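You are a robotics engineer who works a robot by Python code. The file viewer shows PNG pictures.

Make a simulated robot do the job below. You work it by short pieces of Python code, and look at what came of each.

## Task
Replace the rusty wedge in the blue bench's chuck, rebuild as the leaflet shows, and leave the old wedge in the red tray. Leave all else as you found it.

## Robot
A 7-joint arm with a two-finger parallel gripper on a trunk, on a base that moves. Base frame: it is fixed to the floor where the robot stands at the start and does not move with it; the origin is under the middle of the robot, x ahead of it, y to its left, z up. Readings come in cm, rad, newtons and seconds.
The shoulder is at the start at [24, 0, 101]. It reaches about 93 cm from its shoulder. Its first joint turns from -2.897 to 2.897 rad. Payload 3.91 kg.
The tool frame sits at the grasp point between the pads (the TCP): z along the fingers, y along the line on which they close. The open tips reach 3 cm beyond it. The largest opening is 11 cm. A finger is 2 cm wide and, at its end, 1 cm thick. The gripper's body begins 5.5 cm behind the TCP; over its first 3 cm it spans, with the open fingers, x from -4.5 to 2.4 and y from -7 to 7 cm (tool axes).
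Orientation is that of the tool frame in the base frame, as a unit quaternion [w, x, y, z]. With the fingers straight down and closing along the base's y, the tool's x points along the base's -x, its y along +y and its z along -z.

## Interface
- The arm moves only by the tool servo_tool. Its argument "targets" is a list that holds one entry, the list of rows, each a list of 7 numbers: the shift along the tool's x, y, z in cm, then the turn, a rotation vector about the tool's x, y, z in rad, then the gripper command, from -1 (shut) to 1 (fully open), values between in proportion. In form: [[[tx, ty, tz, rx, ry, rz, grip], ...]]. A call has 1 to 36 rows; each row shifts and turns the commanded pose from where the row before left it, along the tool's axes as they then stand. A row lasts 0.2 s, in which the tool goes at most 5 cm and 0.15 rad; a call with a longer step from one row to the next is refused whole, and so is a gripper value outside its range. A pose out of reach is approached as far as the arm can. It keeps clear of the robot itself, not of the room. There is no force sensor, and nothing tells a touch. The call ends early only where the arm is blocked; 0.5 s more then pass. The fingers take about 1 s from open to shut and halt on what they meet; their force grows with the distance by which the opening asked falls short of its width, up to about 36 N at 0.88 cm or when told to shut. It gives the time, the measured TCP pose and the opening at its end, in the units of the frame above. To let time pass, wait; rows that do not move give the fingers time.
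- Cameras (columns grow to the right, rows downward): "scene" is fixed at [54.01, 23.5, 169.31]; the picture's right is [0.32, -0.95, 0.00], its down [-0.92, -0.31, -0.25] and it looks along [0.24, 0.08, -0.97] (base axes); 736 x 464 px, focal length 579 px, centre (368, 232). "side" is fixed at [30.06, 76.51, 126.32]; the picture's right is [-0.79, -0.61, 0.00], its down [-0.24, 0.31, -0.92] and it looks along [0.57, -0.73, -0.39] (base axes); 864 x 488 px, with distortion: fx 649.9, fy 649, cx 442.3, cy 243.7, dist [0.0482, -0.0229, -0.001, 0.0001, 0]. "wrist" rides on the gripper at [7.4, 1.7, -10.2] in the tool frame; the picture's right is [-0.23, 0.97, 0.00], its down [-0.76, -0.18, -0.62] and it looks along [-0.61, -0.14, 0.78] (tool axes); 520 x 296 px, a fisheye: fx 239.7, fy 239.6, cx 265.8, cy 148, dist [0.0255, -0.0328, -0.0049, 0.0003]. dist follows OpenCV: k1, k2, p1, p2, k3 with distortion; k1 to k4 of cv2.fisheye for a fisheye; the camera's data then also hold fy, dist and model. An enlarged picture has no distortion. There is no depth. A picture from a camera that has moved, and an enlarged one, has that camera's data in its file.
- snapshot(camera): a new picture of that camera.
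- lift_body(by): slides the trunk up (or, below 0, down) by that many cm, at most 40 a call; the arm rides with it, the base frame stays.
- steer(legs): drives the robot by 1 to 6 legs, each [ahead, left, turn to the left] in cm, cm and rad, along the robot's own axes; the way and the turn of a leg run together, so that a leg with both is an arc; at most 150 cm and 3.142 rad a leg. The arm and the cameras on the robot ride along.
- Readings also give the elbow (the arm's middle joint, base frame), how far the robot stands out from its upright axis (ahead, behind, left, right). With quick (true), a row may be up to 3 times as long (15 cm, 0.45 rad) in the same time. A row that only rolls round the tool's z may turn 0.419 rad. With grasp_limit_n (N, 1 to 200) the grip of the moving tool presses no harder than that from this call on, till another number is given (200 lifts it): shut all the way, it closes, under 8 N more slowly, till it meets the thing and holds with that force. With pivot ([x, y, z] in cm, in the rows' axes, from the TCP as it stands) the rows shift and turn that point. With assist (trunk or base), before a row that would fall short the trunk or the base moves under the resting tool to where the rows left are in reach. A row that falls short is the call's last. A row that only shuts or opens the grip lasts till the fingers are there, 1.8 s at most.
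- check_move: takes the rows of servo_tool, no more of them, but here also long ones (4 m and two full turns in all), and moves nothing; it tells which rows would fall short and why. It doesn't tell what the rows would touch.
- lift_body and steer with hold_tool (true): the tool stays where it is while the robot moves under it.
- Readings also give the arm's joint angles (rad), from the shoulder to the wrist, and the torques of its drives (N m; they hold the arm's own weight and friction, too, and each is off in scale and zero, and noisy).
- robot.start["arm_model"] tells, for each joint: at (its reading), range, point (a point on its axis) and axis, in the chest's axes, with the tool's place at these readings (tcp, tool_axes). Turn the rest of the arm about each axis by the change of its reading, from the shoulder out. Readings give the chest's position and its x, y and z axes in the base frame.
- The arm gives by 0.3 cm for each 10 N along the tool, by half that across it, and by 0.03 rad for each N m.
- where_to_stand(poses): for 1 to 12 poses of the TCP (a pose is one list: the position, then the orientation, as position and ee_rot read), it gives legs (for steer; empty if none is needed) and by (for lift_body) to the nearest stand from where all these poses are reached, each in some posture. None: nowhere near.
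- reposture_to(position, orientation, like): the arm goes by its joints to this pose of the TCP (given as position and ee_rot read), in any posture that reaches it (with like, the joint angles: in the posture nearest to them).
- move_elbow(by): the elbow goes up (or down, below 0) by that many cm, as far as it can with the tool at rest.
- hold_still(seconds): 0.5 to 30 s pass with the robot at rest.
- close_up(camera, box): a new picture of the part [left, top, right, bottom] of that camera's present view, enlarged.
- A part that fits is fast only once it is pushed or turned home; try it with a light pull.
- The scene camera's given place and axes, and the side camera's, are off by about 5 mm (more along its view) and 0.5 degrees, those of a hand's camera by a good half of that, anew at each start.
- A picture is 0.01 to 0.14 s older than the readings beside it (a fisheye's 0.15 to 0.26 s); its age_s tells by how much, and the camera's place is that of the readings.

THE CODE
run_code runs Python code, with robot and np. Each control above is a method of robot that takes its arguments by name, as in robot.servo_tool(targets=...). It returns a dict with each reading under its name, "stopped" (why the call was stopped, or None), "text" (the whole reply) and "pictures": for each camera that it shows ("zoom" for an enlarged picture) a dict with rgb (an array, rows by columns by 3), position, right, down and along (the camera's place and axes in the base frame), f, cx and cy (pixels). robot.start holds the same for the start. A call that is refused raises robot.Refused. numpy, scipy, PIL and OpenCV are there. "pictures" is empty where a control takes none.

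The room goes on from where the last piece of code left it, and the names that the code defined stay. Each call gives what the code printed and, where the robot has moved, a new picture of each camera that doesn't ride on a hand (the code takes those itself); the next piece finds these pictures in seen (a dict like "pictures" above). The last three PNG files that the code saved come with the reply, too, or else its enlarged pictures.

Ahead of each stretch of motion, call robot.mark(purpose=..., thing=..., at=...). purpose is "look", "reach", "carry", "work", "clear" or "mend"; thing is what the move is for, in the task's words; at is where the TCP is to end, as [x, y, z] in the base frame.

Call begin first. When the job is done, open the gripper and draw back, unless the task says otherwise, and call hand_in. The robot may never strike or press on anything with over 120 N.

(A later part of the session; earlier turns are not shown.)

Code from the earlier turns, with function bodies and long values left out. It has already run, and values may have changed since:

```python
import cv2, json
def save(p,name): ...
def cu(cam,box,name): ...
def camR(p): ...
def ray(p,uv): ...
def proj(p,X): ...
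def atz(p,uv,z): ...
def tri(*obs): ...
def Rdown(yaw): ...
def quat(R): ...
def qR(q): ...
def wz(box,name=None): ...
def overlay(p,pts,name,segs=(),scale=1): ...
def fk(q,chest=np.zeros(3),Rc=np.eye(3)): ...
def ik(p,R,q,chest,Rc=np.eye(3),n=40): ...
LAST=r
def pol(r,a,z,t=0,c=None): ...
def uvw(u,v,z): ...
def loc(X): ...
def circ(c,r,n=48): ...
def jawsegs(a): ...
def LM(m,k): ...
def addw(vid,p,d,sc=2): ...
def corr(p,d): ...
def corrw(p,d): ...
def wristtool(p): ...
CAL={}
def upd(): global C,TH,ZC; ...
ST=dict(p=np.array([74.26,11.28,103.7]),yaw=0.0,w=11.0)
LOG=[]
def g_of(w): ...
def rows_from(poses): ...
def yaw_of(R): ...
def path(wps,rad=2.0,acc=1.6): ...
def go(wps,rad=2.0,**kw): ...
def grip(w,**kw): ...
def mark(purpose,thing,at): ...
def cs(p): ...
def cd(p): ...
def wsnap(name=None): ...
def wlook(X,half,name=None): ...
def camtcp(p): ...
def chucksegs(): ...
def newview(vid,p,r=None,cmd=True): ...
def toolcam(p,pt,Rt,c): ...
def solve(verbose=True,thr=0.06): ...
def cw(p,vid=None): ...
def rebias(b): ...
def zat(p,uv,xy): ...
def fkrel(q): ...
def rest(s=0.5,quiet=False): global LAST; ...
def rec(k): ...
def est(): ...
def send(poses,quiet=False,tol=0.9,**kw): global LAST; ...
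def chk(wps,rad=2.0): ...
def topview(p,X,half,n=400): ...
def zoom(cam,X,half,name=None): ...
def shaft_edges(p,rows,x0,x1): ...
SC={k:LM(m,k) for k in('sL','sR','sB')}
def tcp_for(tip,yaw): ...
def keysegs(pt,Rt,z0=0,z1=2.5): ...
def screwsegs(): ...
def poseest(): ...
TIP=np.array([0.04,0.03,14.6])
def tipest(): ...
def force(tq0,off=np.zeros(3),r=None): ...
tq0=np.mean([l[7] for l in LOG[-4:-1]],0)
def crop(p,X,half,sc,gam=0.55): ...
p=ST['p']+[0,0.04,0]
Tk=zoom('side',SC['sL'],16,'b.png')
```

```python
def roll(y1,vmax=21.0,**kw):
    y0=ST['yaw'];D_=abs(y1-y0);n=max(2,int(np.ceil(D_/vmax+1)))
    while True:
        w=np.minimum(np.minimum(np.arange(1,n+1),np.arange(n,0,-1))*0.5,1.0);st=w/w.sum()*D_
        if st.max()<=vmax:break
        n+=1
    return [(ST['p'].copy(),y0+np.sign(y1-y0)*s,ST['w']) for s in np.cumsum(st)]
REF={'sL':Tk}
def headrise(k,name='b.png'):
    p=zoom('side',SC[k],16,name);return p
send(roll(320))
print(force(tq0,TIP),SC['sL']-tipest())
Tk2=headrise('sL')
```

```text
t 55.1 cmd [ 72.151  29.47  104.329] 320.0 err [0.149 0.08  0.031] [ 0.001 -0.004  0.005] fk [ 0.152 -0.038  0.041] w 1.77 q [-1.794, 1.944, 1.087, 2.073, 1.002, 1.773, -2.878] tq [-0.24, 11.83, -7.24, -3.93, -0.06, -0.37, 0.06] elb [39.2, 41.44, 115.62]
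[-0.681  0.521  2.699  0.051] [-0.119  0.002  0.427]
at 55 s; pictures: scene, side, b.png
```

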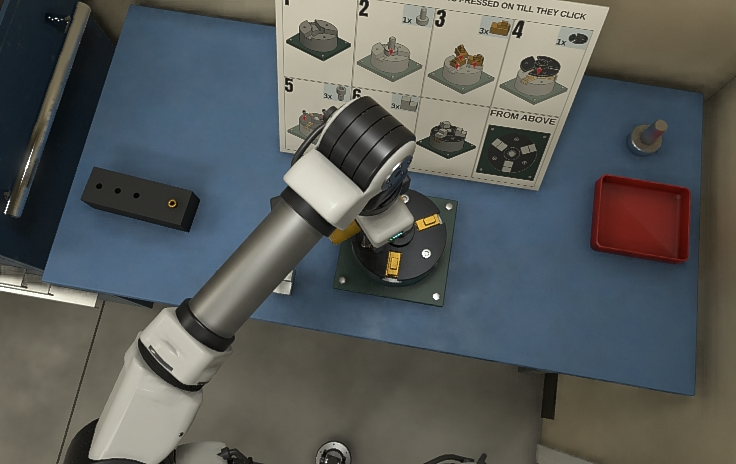

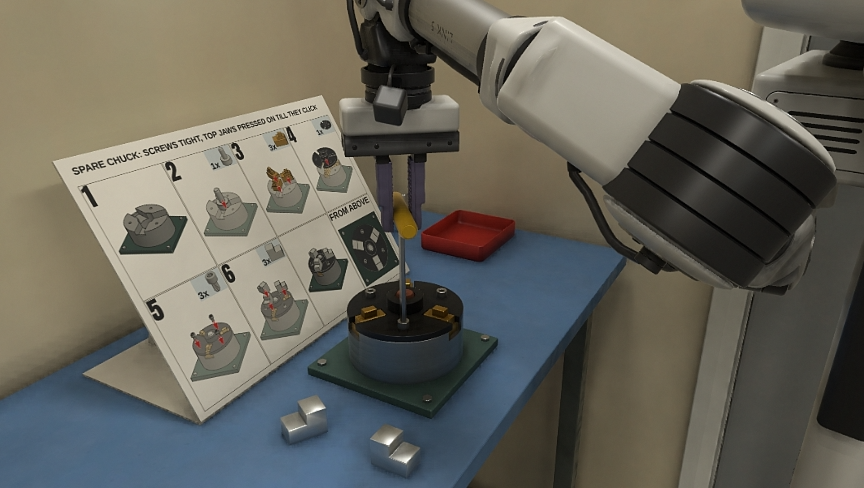

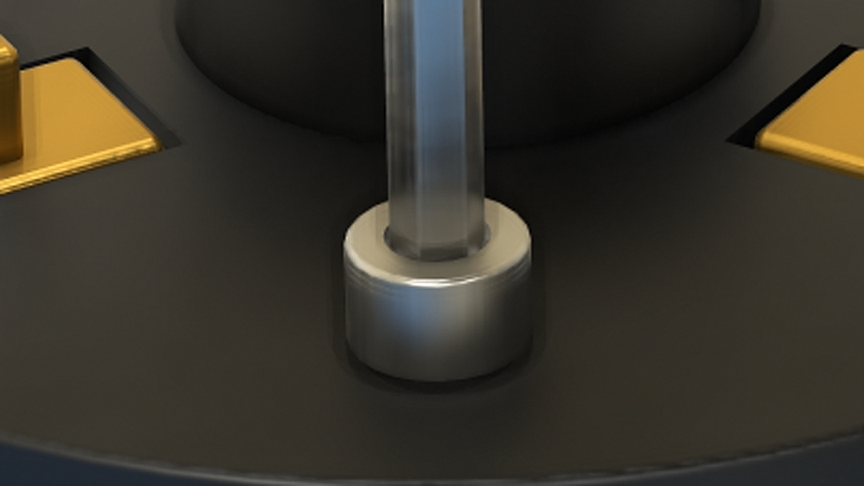

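```python
def seat_report(k):
    F=force(tq0,TIP);te=tipest()-SC[k];print('F',F,'tip',te);return F,te
def reenter(y,dz=0.0,lift=0.8):
    p=ST['p'].copy();y0=ST['yaw']
    ps=[(p+[0,0,lift*0.5],y0,0),(p+[0,0,lift],y0,0)]
    sv=dict(ST);ST['p']=p+[0,0,lift];ps+=roll(y,23.0);ST.update(sv)
    ps+=[(p+[0,0,lift],y,0),(p+[0,0,dz+0.45],y,0),(p+[0,0,dz+0.2],y,0),(p+[0,0,dz],y,0)]
    return ps
send(reenter(10,0.1));seat_report('sL')
Tk3=headrise('sL')
```

```text
t 59.6 cmd [ 72.151  29.47  104.429] 10 err [ 0.199  0.13  -0.069] [-0.     0.002  0.006] fk [ 0.101  0.093 -0.158] w 1.77 q [-1.765, 1.89, 1.065, 2.072, 1.031, 1.826, 2.499] tq [-1.44, 12.03, -8.12, -3.65, 0.19, -0.05, -0.02] elb [40.46, 42.14, 113.97]
F [-0.121 -0.471  1.421 -0.027] tip [ 0.009  0.045 -0.404]
at 60 s; pictures: scene, side, b.png
```

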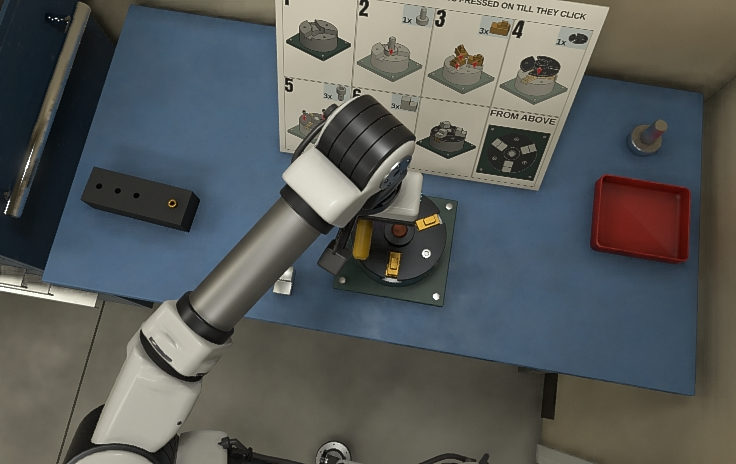

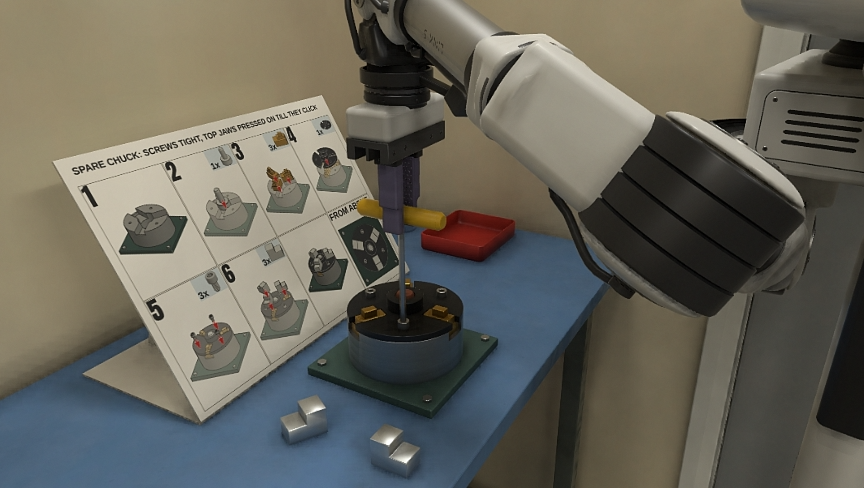

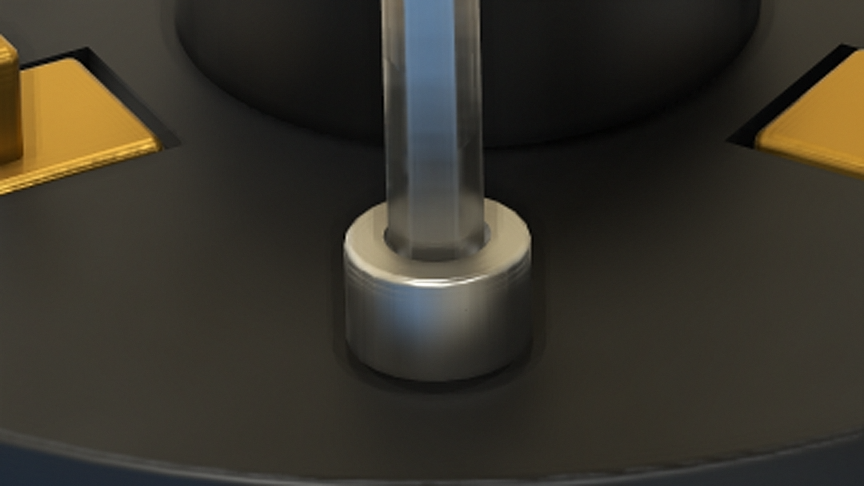

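```python
def rise(k,p):
    ref=REF[k];c=cd(ref);uv=proj(c,SC[k])[0];s=np.linalg.norm(proj(c,SC[k]+[0,0,1])[0]-uv);r_=0.65*c['f']/np.linalg.norm(c['position']-SC[k])
    A=np.asarray(ref['rgb']).astype(np.float32).mean(2);B=np.asarray(p['rgb']).astype(np.float32).mean(2)
    A=cv2.Sobel(cv2.GaussianBlur(A,(0,0),1.2),cv2.CV_32F,0,1);B=cv2.Sobel(cv2.GaussianBlur(B,(0,0),1.2),cv2.CV_32F,0,1)
    x0,x1=int(uv[0]-r_*0.9),int(uv[0]+r_*0.9);y0,y1=int(uv[1]+r_*0.3),int(uv[1]+r_*0.75)
    R_=cv2.matchTemplate(B[max(0,y0-170):y1+10,x0-15:x1+15],A[y0:y1,x0:x1],cv2.TM_CCOEFF_NORMED);iy,ix=np.unravel_index(R_.argmax(),R_.shape)
    return round((y0-(max(0,y0-170)+iy))/s,3),round((ix-15)/s,3),round(float(R_.max()),2)
print(rise('sL',Tk2),rise('sL',Tk3))
send(roll(320,23));seat_report('sL')
Tk3=headrise('sL');print(rise('sL',Tk3))
```

```text
(np.float64(0.072), np.float64(0.0), 0.95) (np.float64(0.072), np.float64(0.0), 0.96)
t 63.2 cmd [ 72.151  29.47  104.429] 320.0 err [0.149 0.03  0.061] [-0.001 -0.002  0.004] fk [0.175 0.017 0.032] w 1.77 q [-1.792, 1.944, 1.087, 2.068, 1.0, 1.777, -2.875] tq [-1.17, 11.97, -6.89, -3.29, 0.01, -0.18, -0.02] elb [39.41, 41.34, 115.59]
F [-0.232  0.154  4.376 -0.029] tip [ 0.118  0.015 -0.277]
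(np.float64(0.168), np.float64(-0.008), 0.95)
at 63 s; pictures: scene, side, b.png
```

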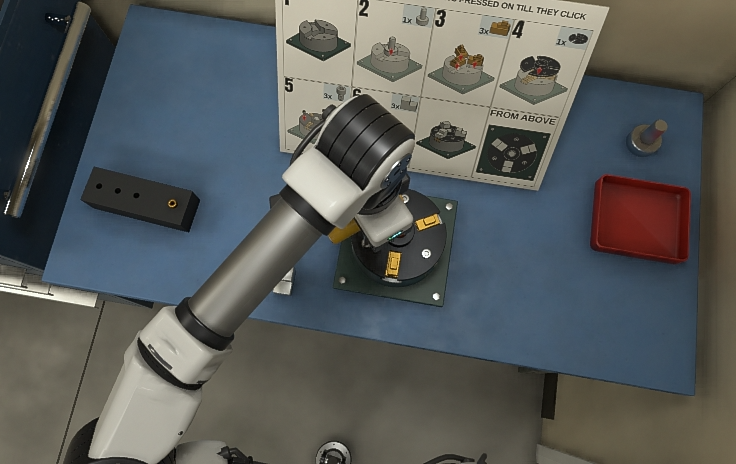

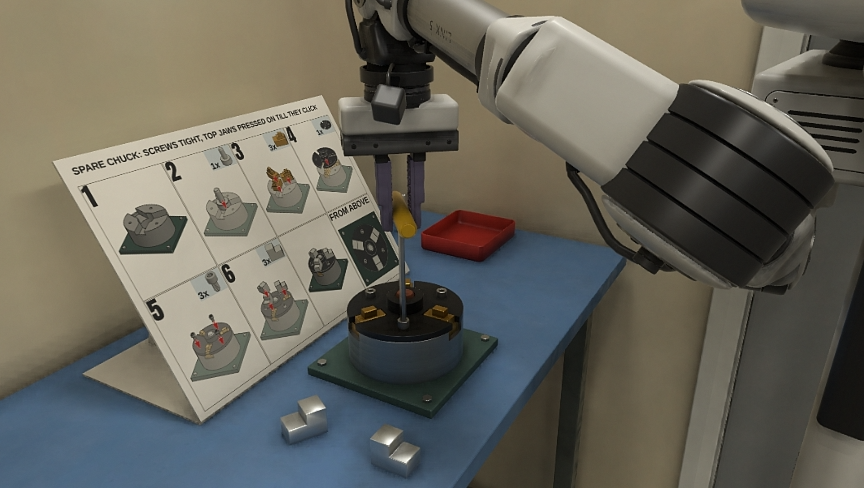

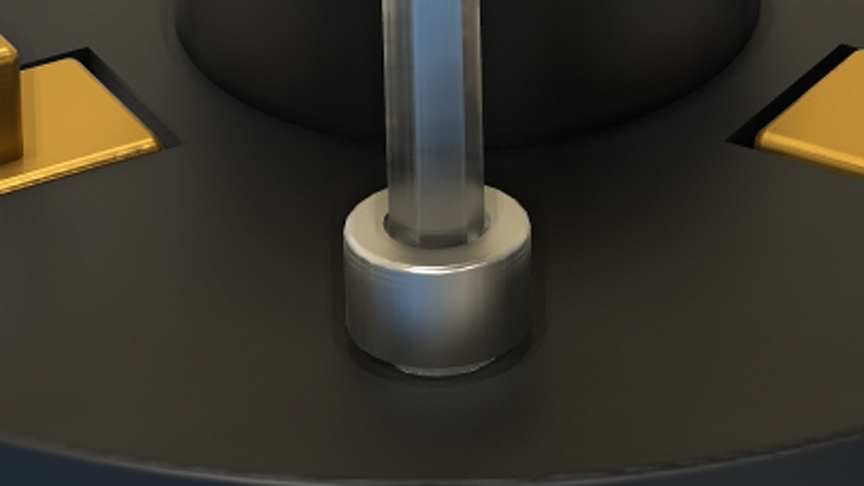

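```python
last=0.168
def stroke(k,ya,yb,dz):
    send(reenter(ya,dz),quiet=True);F,te=seat_report(k)
    if F[2]>6.5: raise RuntimeError('key not seated')
    send(roll(yb,23),quiet=True);seat_report(k)
    p=headrise(k);r_=rise(k,p);print('rise',r_,'t',LAST['time']);return r_
r_=stroke('sL',10,320,0.17)
```

```text
F [-0.262 -0.04   1.008 -0.026] tip [ 0.068  0.02  -0.234]
F [-0.114  0.091  0.996 -0.029] tip [ 0.092  0.058 -0.158]
rise (np.float64(0.272), np.float64(-0.008), 0.95) t 71.0
at 71 s; pictures: scene, side, b.png
```

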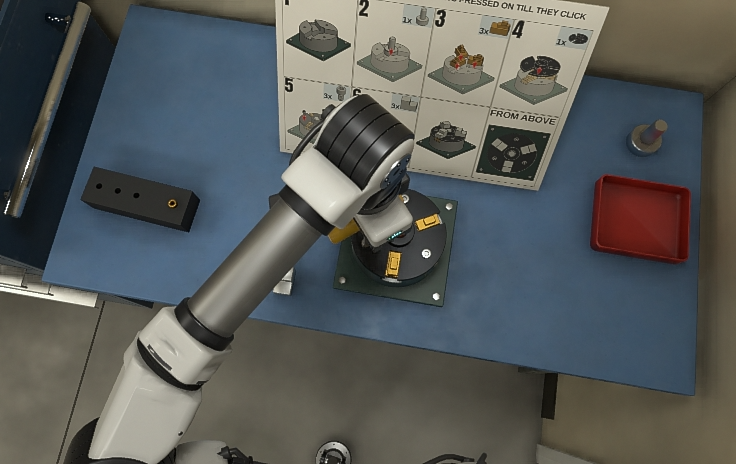

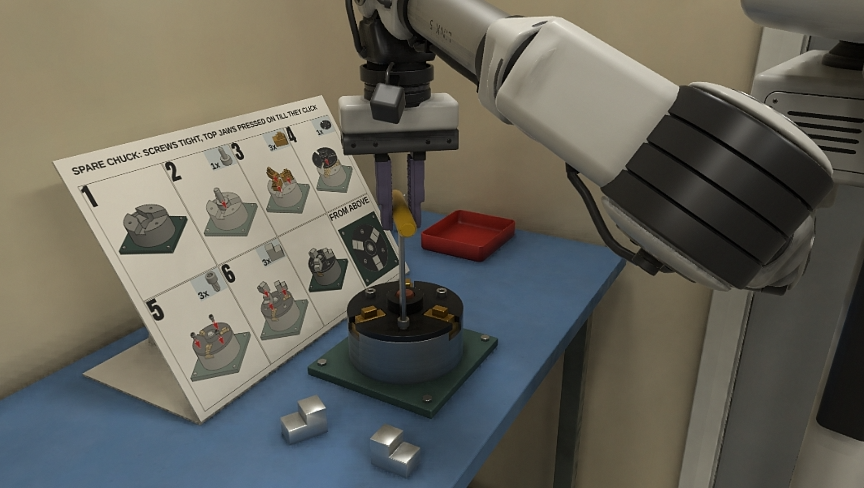

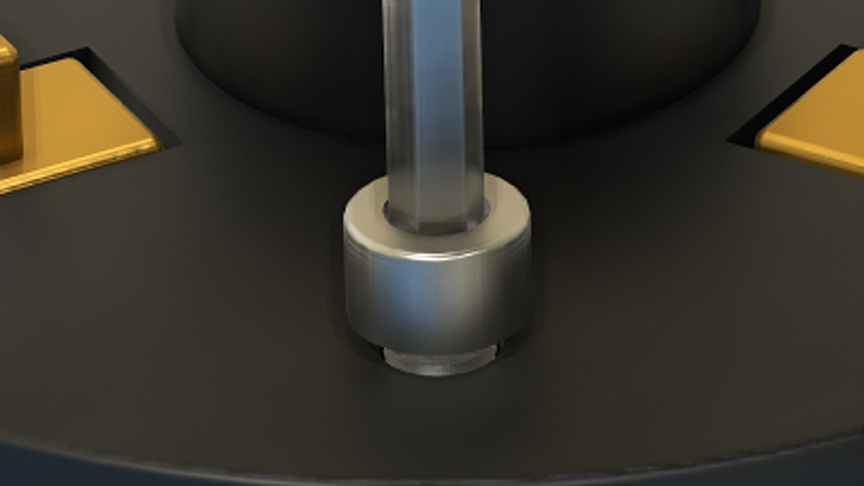

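```python
r_=stroke('sL',10,320,0.10)
```

```text
F [-0.528 -0.196  1.318  0.003] tip [-0.007  0.067 -0.075]
F [-0.212 -0.258  1.167  0.043] tip [ 0.046  0.035 -0.082]
rise (np.float64(0.376), np.float64(-0.016), 0.94) t 79.1
at 79 s; pictures: scene, side, b.png
```

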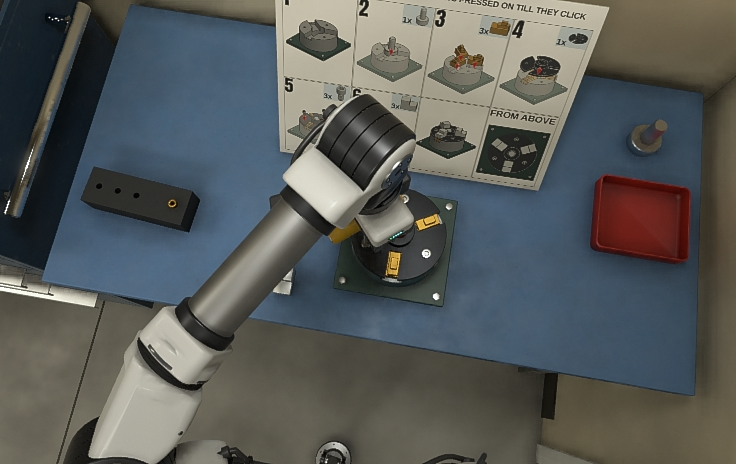

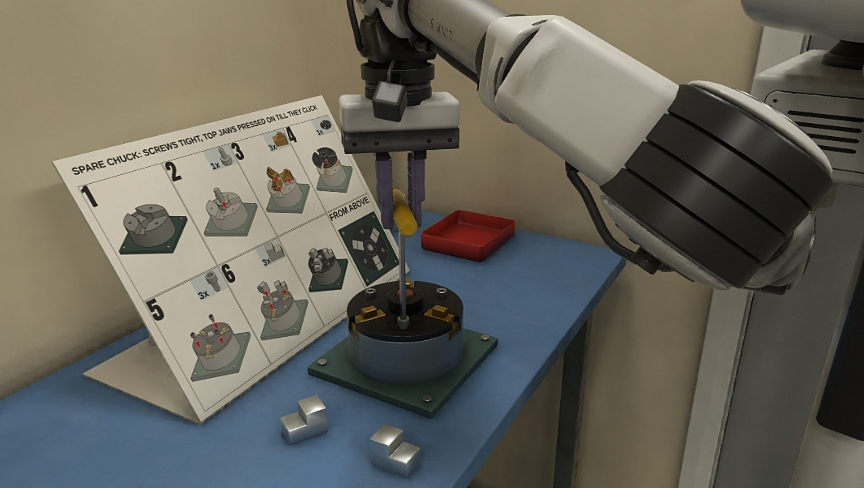

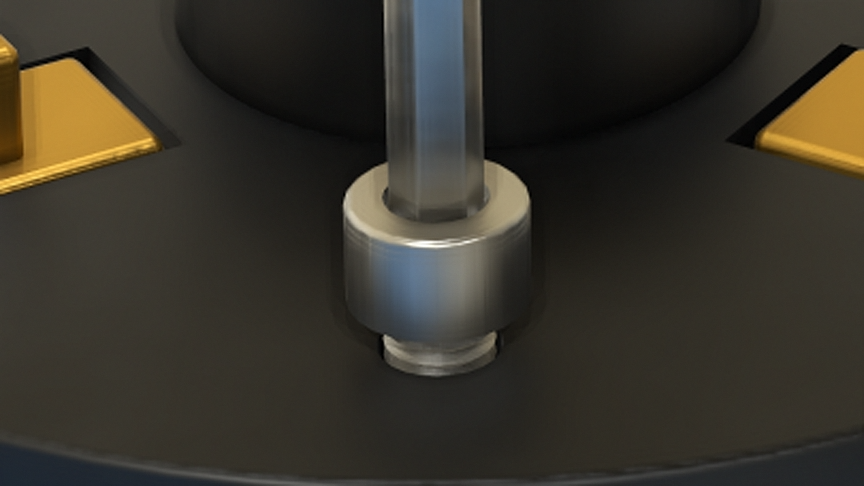

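```python
r_=stroke('sL',10,320,0.10)
```

```text
F [0.146 0.158 0.82  0.005] tip [-0.017  0.003  0.049]
F [ 0.481 -1.03   3.787 -0.007] tip [0.023 0.072 0.05 ]
rise (np.float64(0.48), np.float64(-0.016), 0.94) t 87.4
at 87 s; pictures: scene, side, b.png
```

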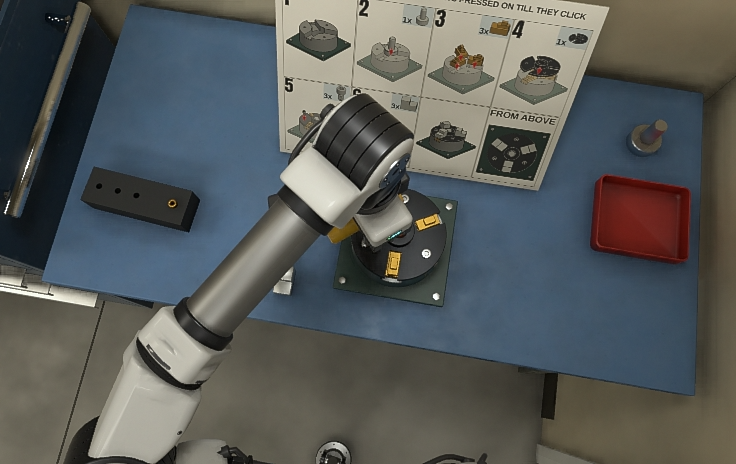

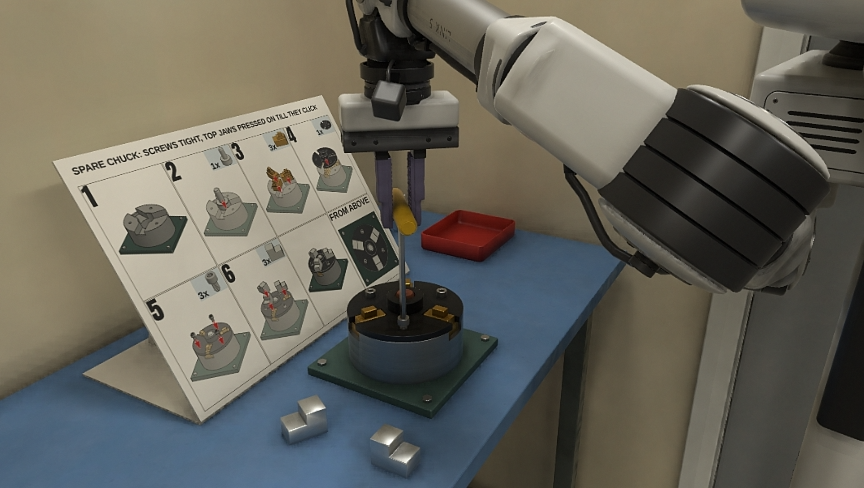

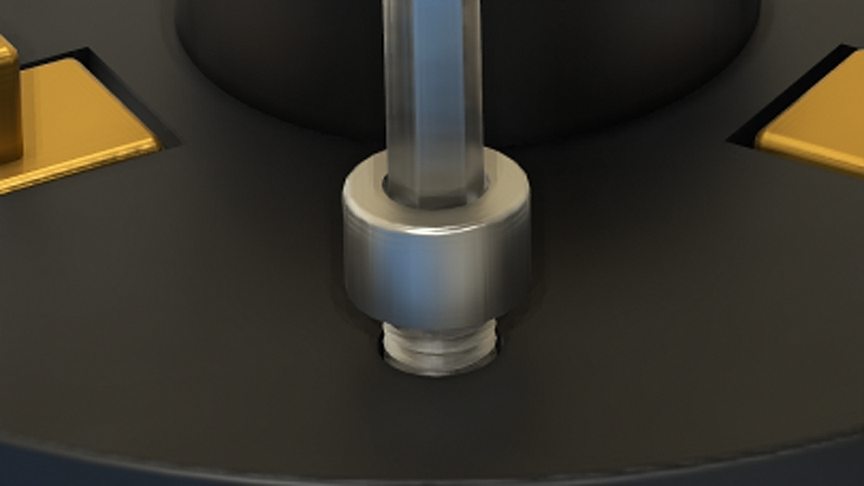

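```python
r_=stroke('sL',10,320,0.12)
```

```text
F [ 0.141  0.506  0.374 -0.007] tip [0.015 0.02  0.148]
F [-0.08   0.055 -0.666  0.025] tip [0.07  0.044 0.059]
rise (np.float64(0.48), np.float64(-0.056), 0.96) t 95.3
at 95 s; pictures: scene, side, b.png
```

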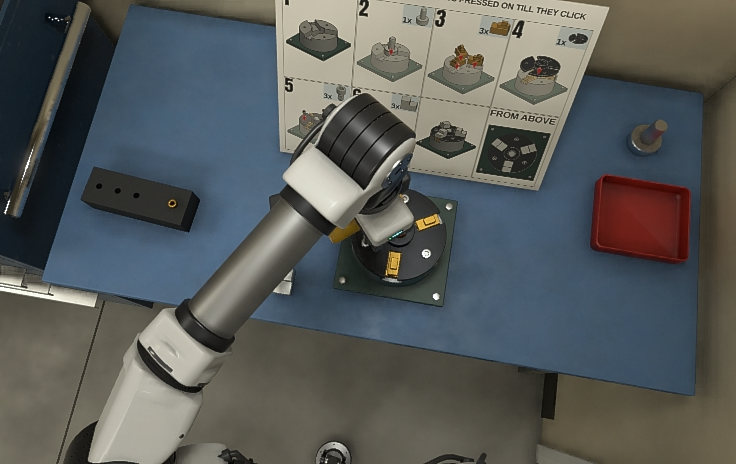

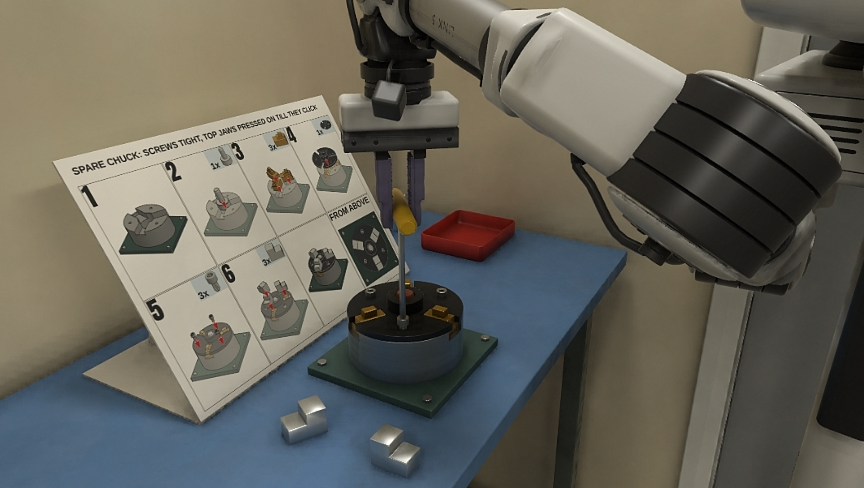

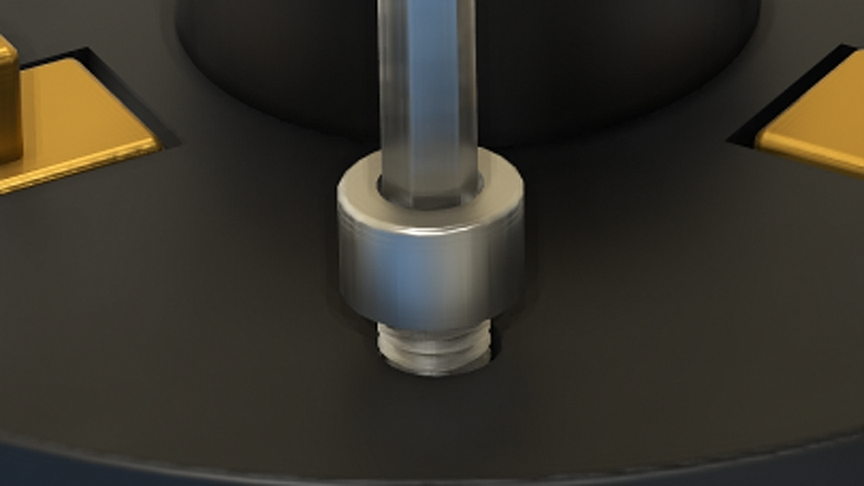

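```python
ZK0=104.35  # commanded height with the key seated in a tight screw
OFFK=ST['p']-SC['sL'];print(OFFK)
mark('clear','left cover screw',ST['p']+[0,0,2])
go([(ST['p']+[0,0,0.6],None,None,0.4),(ST['p']+[0,0,1.8],None,None,1.0)])
Tk3=zoom('side',SC['sL']+[0,0,1],30,'b.png')
```

```text
[-0.074 -0.05  14.719]
t 96.3 cmd [ 72.151  29.47  106.719] 320.0 err [0.159 0.03  0.031] [ 0.001 -0.004  0.   ] fk [ 0.087 -0.003 -0.27 ] w 1.77 q [-1.775, 1.946, 1.044, 2.032, 0.984, 1.829, -2.88] tq [-0.48, 12.52, -8.07, -4.43, -0.02, -0.08, 0.05] elb [39.7, 41.4, 115.85]
at 96 s; pictures: scene, side, b.png
```

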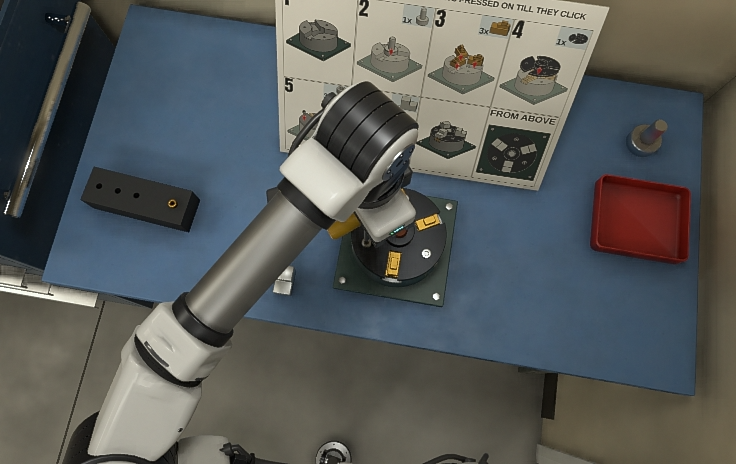

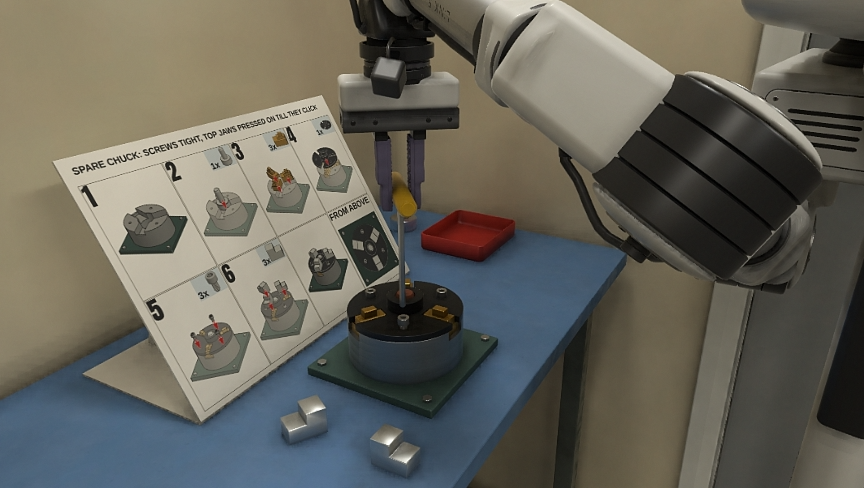

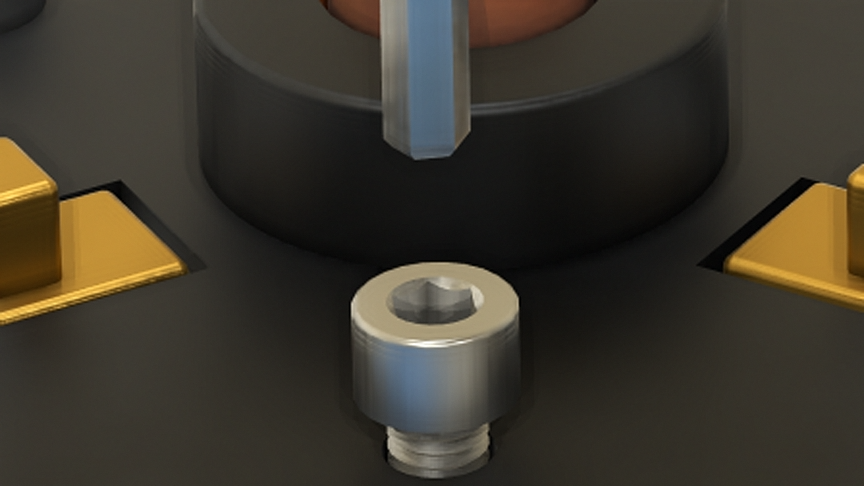

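```python
def swing(p1,y1,zclear,vmax=22.0,nend=3):
    """from here (already clear) to p1, turning on the way; for quick=True"""
    ys=[r_[1] for r_ in roll(y1,vmax)];n=len(ys);p0=ST['p'].copy();ps=[]
    for i,y in enumerate(ys):
        t=min(1,(i+1)/max(1,n-2));s=t*t*(3-2*t)
        p=p0+(p1-p0)*s;t2=min(1,(i+1)/3);p[2]=p0[2]+(zclear-p0[2])*t2*t2*(3-2*t2);ps.append((p,y,ST['w']))
    for i in range(nend):
        t=(i+1)/nend;ps.append((np.r_[p1[:2],zclear+(p1[2]-zclear)*(1-(1-t)**2)],y1,ST['w']))
    return ps
def keylook(k,dz=0):
    pt,Rt=poseest();print('tip-screw',pt+Rt@TIP-SC[k])
    Wj=wlook(pol(0,0,ZC),60);overlay(toolcam(Wj,pt,Rt,CAL['c']['wrist']),[],'a.png',screwsegs()+[circ(pol(0,0,ZC+1.45),2.15)]+keysegs(pt,Rt)[:1],2)
    Tj=zoom('side',SC[k],16,'b.png');overlay(cd(Tj),[],'c.png',screwsegs()+keysegs(pt,Rt))
    return Tj
h=SC['sR']+[-0.074,-0.05,14.6+0.45]
mark('reach','right cover screw with the hex key',h)
send(swing(h,9,106.9),quick=True);rest()
REF['sR']=keylook('sR')
```

```text
t 100.4 cmd [ 73.503  20.927 105.25 ] 9 err [0.047 0.023 0.04 ] [-0.002 -0.     0.001] fk [0.037 0.039 0.06 ] w 1.77 q [-1.588, 1.918, 1.002, 2.138, 0.956, 1.817, 2.255] tq [-0.5, 11.24, -7.33, -4.18, 0.08, -0.16, -0.02] elb [46.39, 41.61, 115.03]
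rest t 100.9 err [0.047 0.023 0.03 ] [-0.002 -0.     0.001] w 1.77 q [-1.588, 1.916, 1.002, 2.138, 0.956, 1.817, 2.253] tq [-0.72, 11.47, -7.69, -4.58, 0.0, -0.03, 0.03]
tip-screw [-0.069  0.016  0.516]
at 101 s; pictures: scene, side, a.png, b.png, c.png
```

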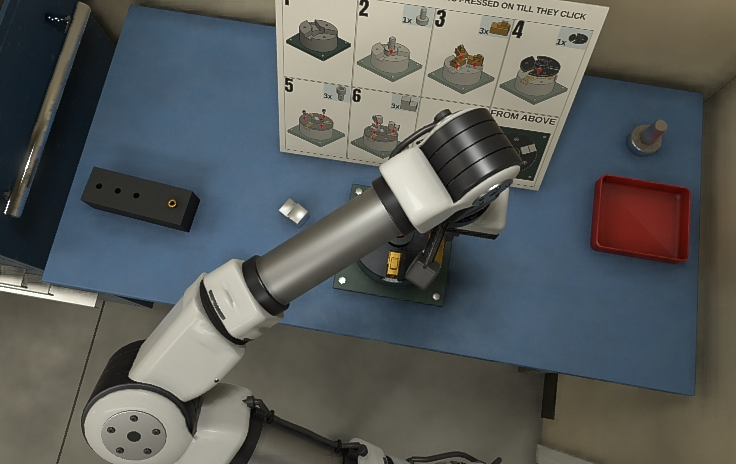

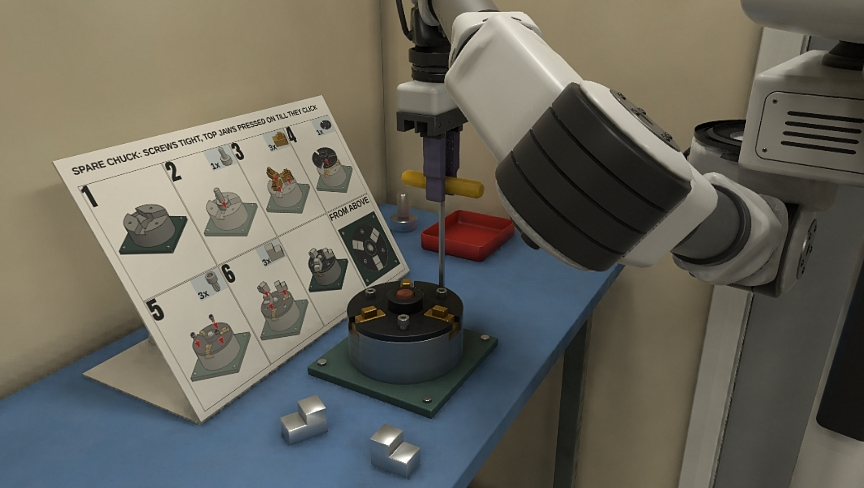

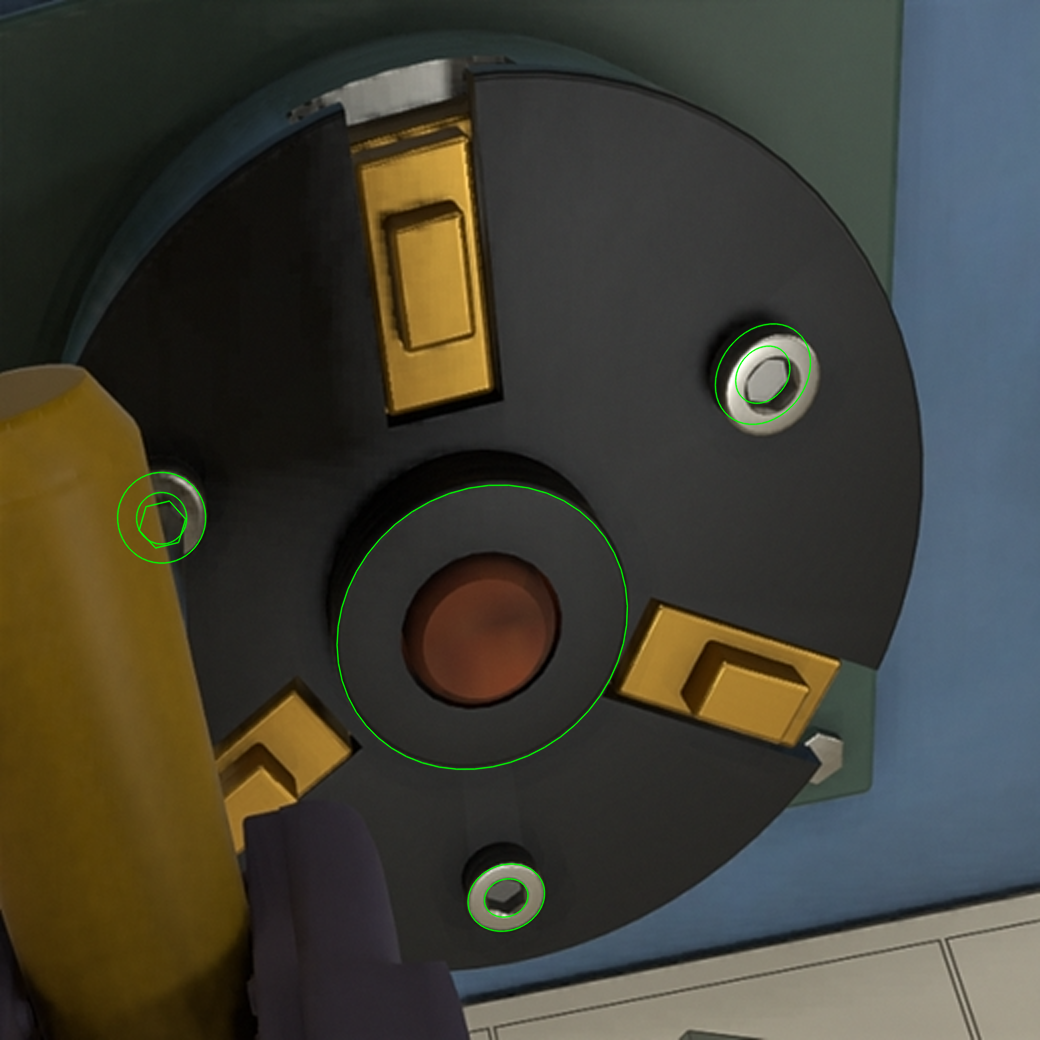

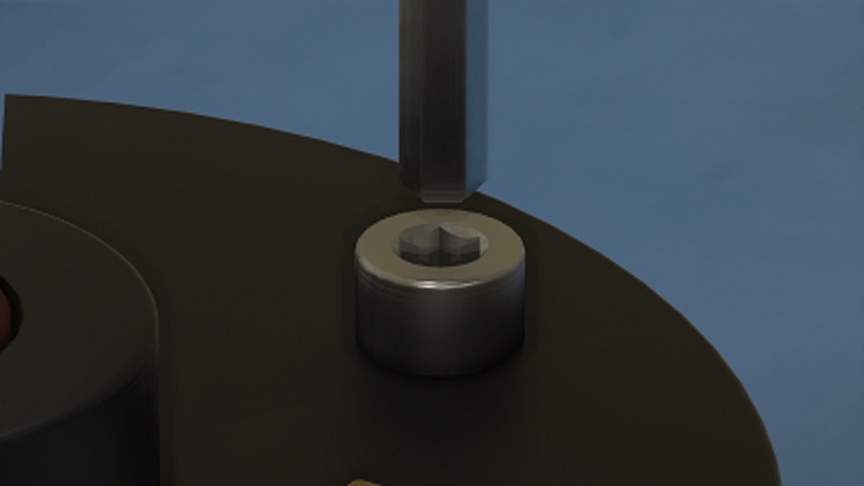

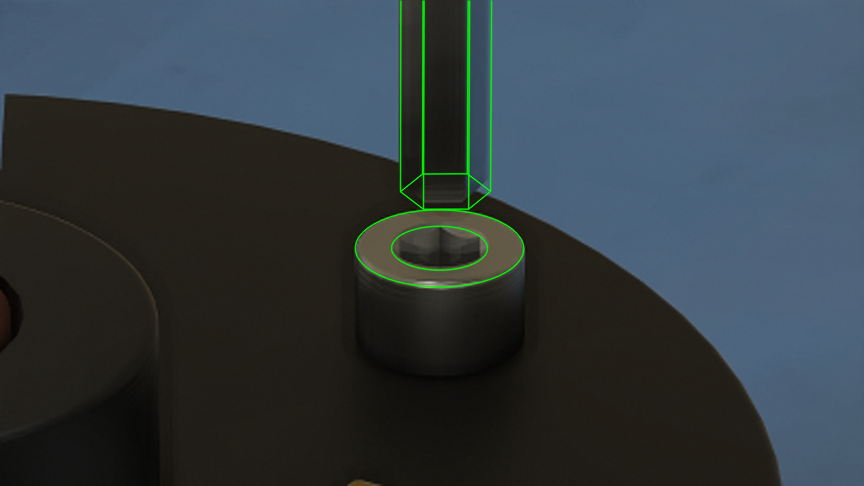

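```python
def enter(k,dxy,z):
    global tq0
    tq0=np.mean([l[7] for l in LOG[-2:]],0)
    p=ST['p']+[dxy[0],dxy[1],0];y=ST['yaw'];z0=p[2]
    send([(np.r_[p[:2],z0+(z-z0)*t],y,0) for t in(0.25,0.5,0.75,1)],quiet=True)
    F,te=seat_report(k)
    if F[2]>5.5: raise RuntimeError('key not seated')
def crack(k,yb):
    p=ST['p'].copy();y=ST['yaw']
    ps=[(p,y+a,0) for a in(5,10,16,24,34,48)];sv=dict(ST);ST['yaw']=y+48;ps+=roll(yb,23);ST.update(sv)
    send(ps);seat_report(k);pp=headrise(k);print('rise',rise(k,pp))
mark('work','right cover screw with the hex key',np.r_[ST['p'][:2],104.36])
enter('sR',(0.05,-0.01),104.36)
crack('sR',302)
```

```text
F [-0.235  0.042  0.04  -0.025] tip [ 0.011  0.032 -0.463]
t 106.1 cmd [ 73.553  20.917 104.36 ] 302.0 err [0.177 0.133 0.17 ] [0.    0.004 0.009] fk [ 0.135  0.057 -0.034] w 1.77 q [-1.611, 1.95, 1.04, 2.152, 0.953, 1.766, -2.843] tq [0.45, 11.23, -7.01, -4.32, -0.01, -0.85, -0.05] elb [45.19, 41.48, 116.08]
F [-1.519  1.529  2.297 -0.054] tip [ 0.054  0.066 -0.275]
rise (np.float64(0.095), np.float64(0.0), 0.91)
at 106 s; pictures: scene, side, b.png
```

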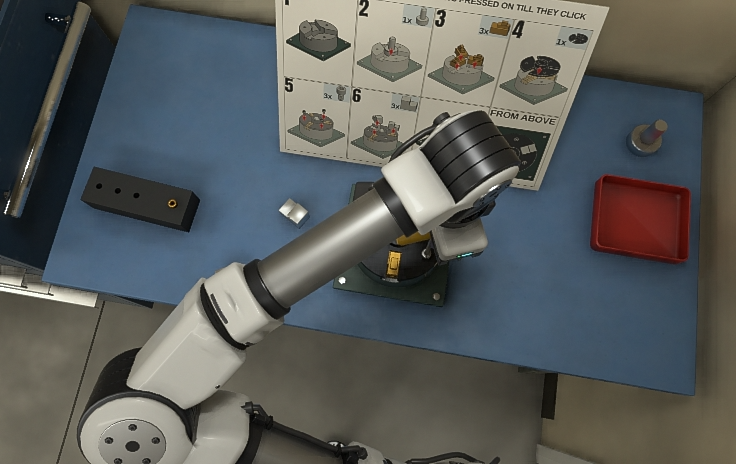

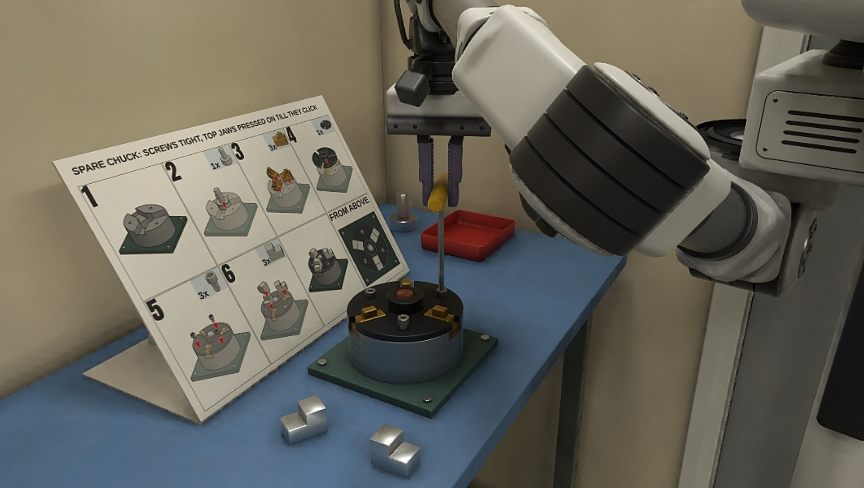

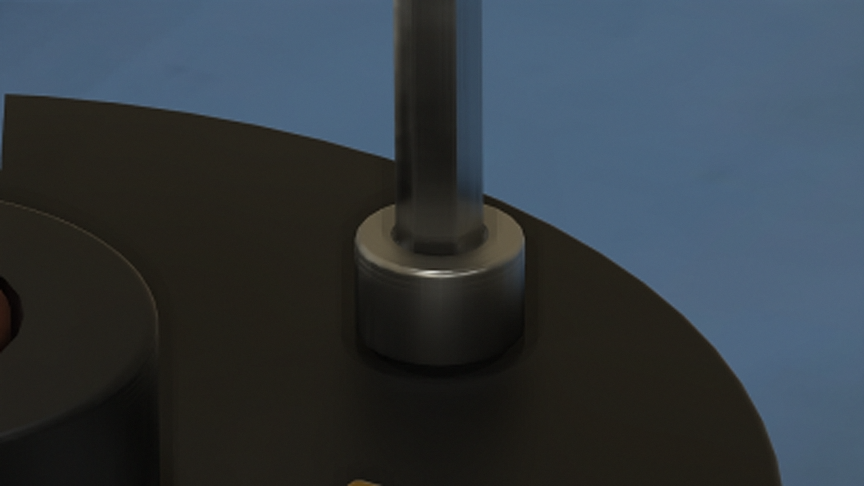

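```python
def stroke(k,ya,yb,dz,dxy=(0,0)):
    ps=reenter(ya,dz);ps=[(p+np.r_[dxy,0],y,w) for p,y,w in ps]
    send(ps,quiet=True);F,te=seat_report(k)
    if F[2]>6.0: raise RuntimeError('key not seated')
    send(roll(yb,23),quiet=True);seat_report(k)
    p=headrise(k);r_=rise(k,p);print('rise',r_,'t',LAST['time']);return r_
stroke('sR',-5,302,0.13,(-0.03,0.03))
for i in range(3): stroke('sR',-5,302,0.105)
```

```text
F [ 0.363  0.067 11.254 -0.022] tip [ 0.122 -0.022  0.187]
Traceback (most recent call last):
  File "code61", line 7, in <module>
    stroke('sR',-5,302,0.13,(-0.03,0.03))
    ~~~~~~^^^^^^^^^^^^^^^^^^^^^^^^^^^^^^^
  File "code61", line 4, in stroke
    if F[2]>6.0: raise RuntimeError('key not seated')
                 ^^^^^^^^^^^^^^^^^^^^^^^^^^^^^^^^^^^^
RuntimeError: key not seated
at 111 s; pictures: scene, side
```

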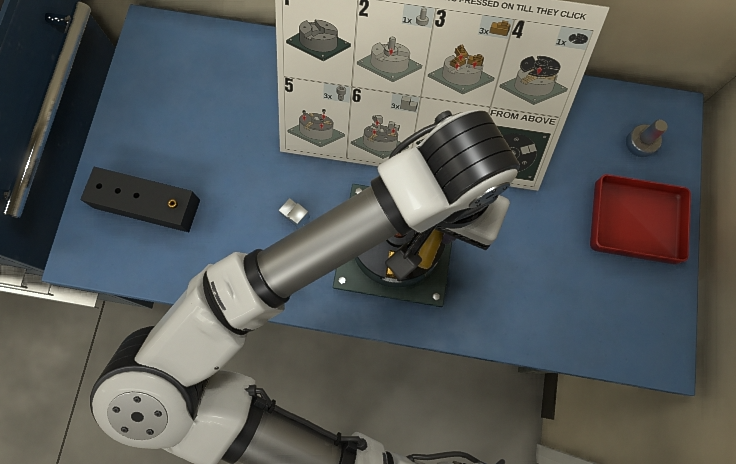

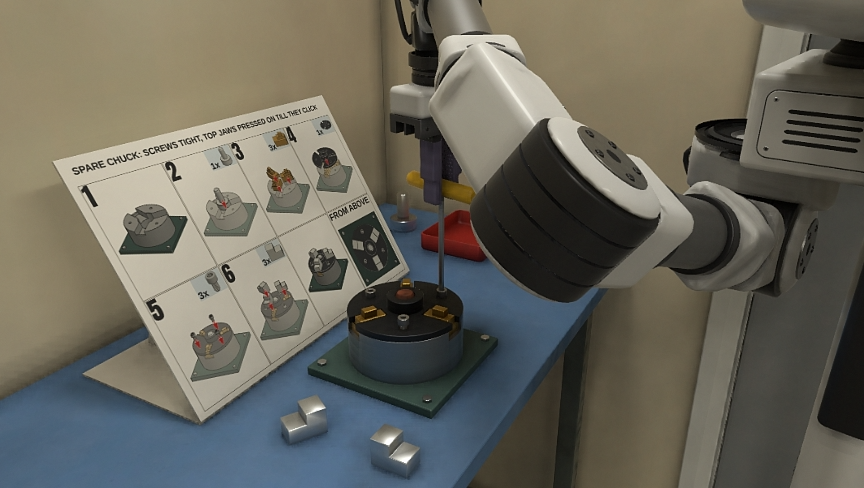

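```python
print(LOG[-1])
pt,Rt=poseest();print(pt+Rt@TIP-SC['sR'],est()-ST['p'])
Wk=wlook(SC['sR'],22);c=toolcam(Wk,pt,Rt,CAL['c']['wrist'])
def screwsegs(dz=0): return [circ(SC[k]+[0,0,dz],r_) for k in SC for r_ in(0.65,0.37)]
q=crop(c,SC['sR'],80,6);overlay(q,[],'a.png',screwsegs(0.1)+keysegs(pt,Rt,0.1))
Tk=zoom('side',SC['sR'],16);c2=crop(cd(Tk),SC['sR'],110,4,0.7);overlay(c2,[],'b.png',screwsegs(0.1)+keysegs(pt,Rt,0.1))
```

```text
(110.5, array([ 73.523,  20.947, 104.49 ]), -5, array([0.077, 0.053, 0.59 ]), array([-0.006, -0.006,  0.005]), 1.77, [-1.546, 1.847, 0.986, 2.147, 0.997, 1.868, 2.454], [-0.45, 10.84, -4.26, -2.04, -0.05, -0.01, -0.02])
[ 0.122 -0.022  0.187] [0.156 0.051 0.217]
at 111 s; pictures: a.png, b.png
```

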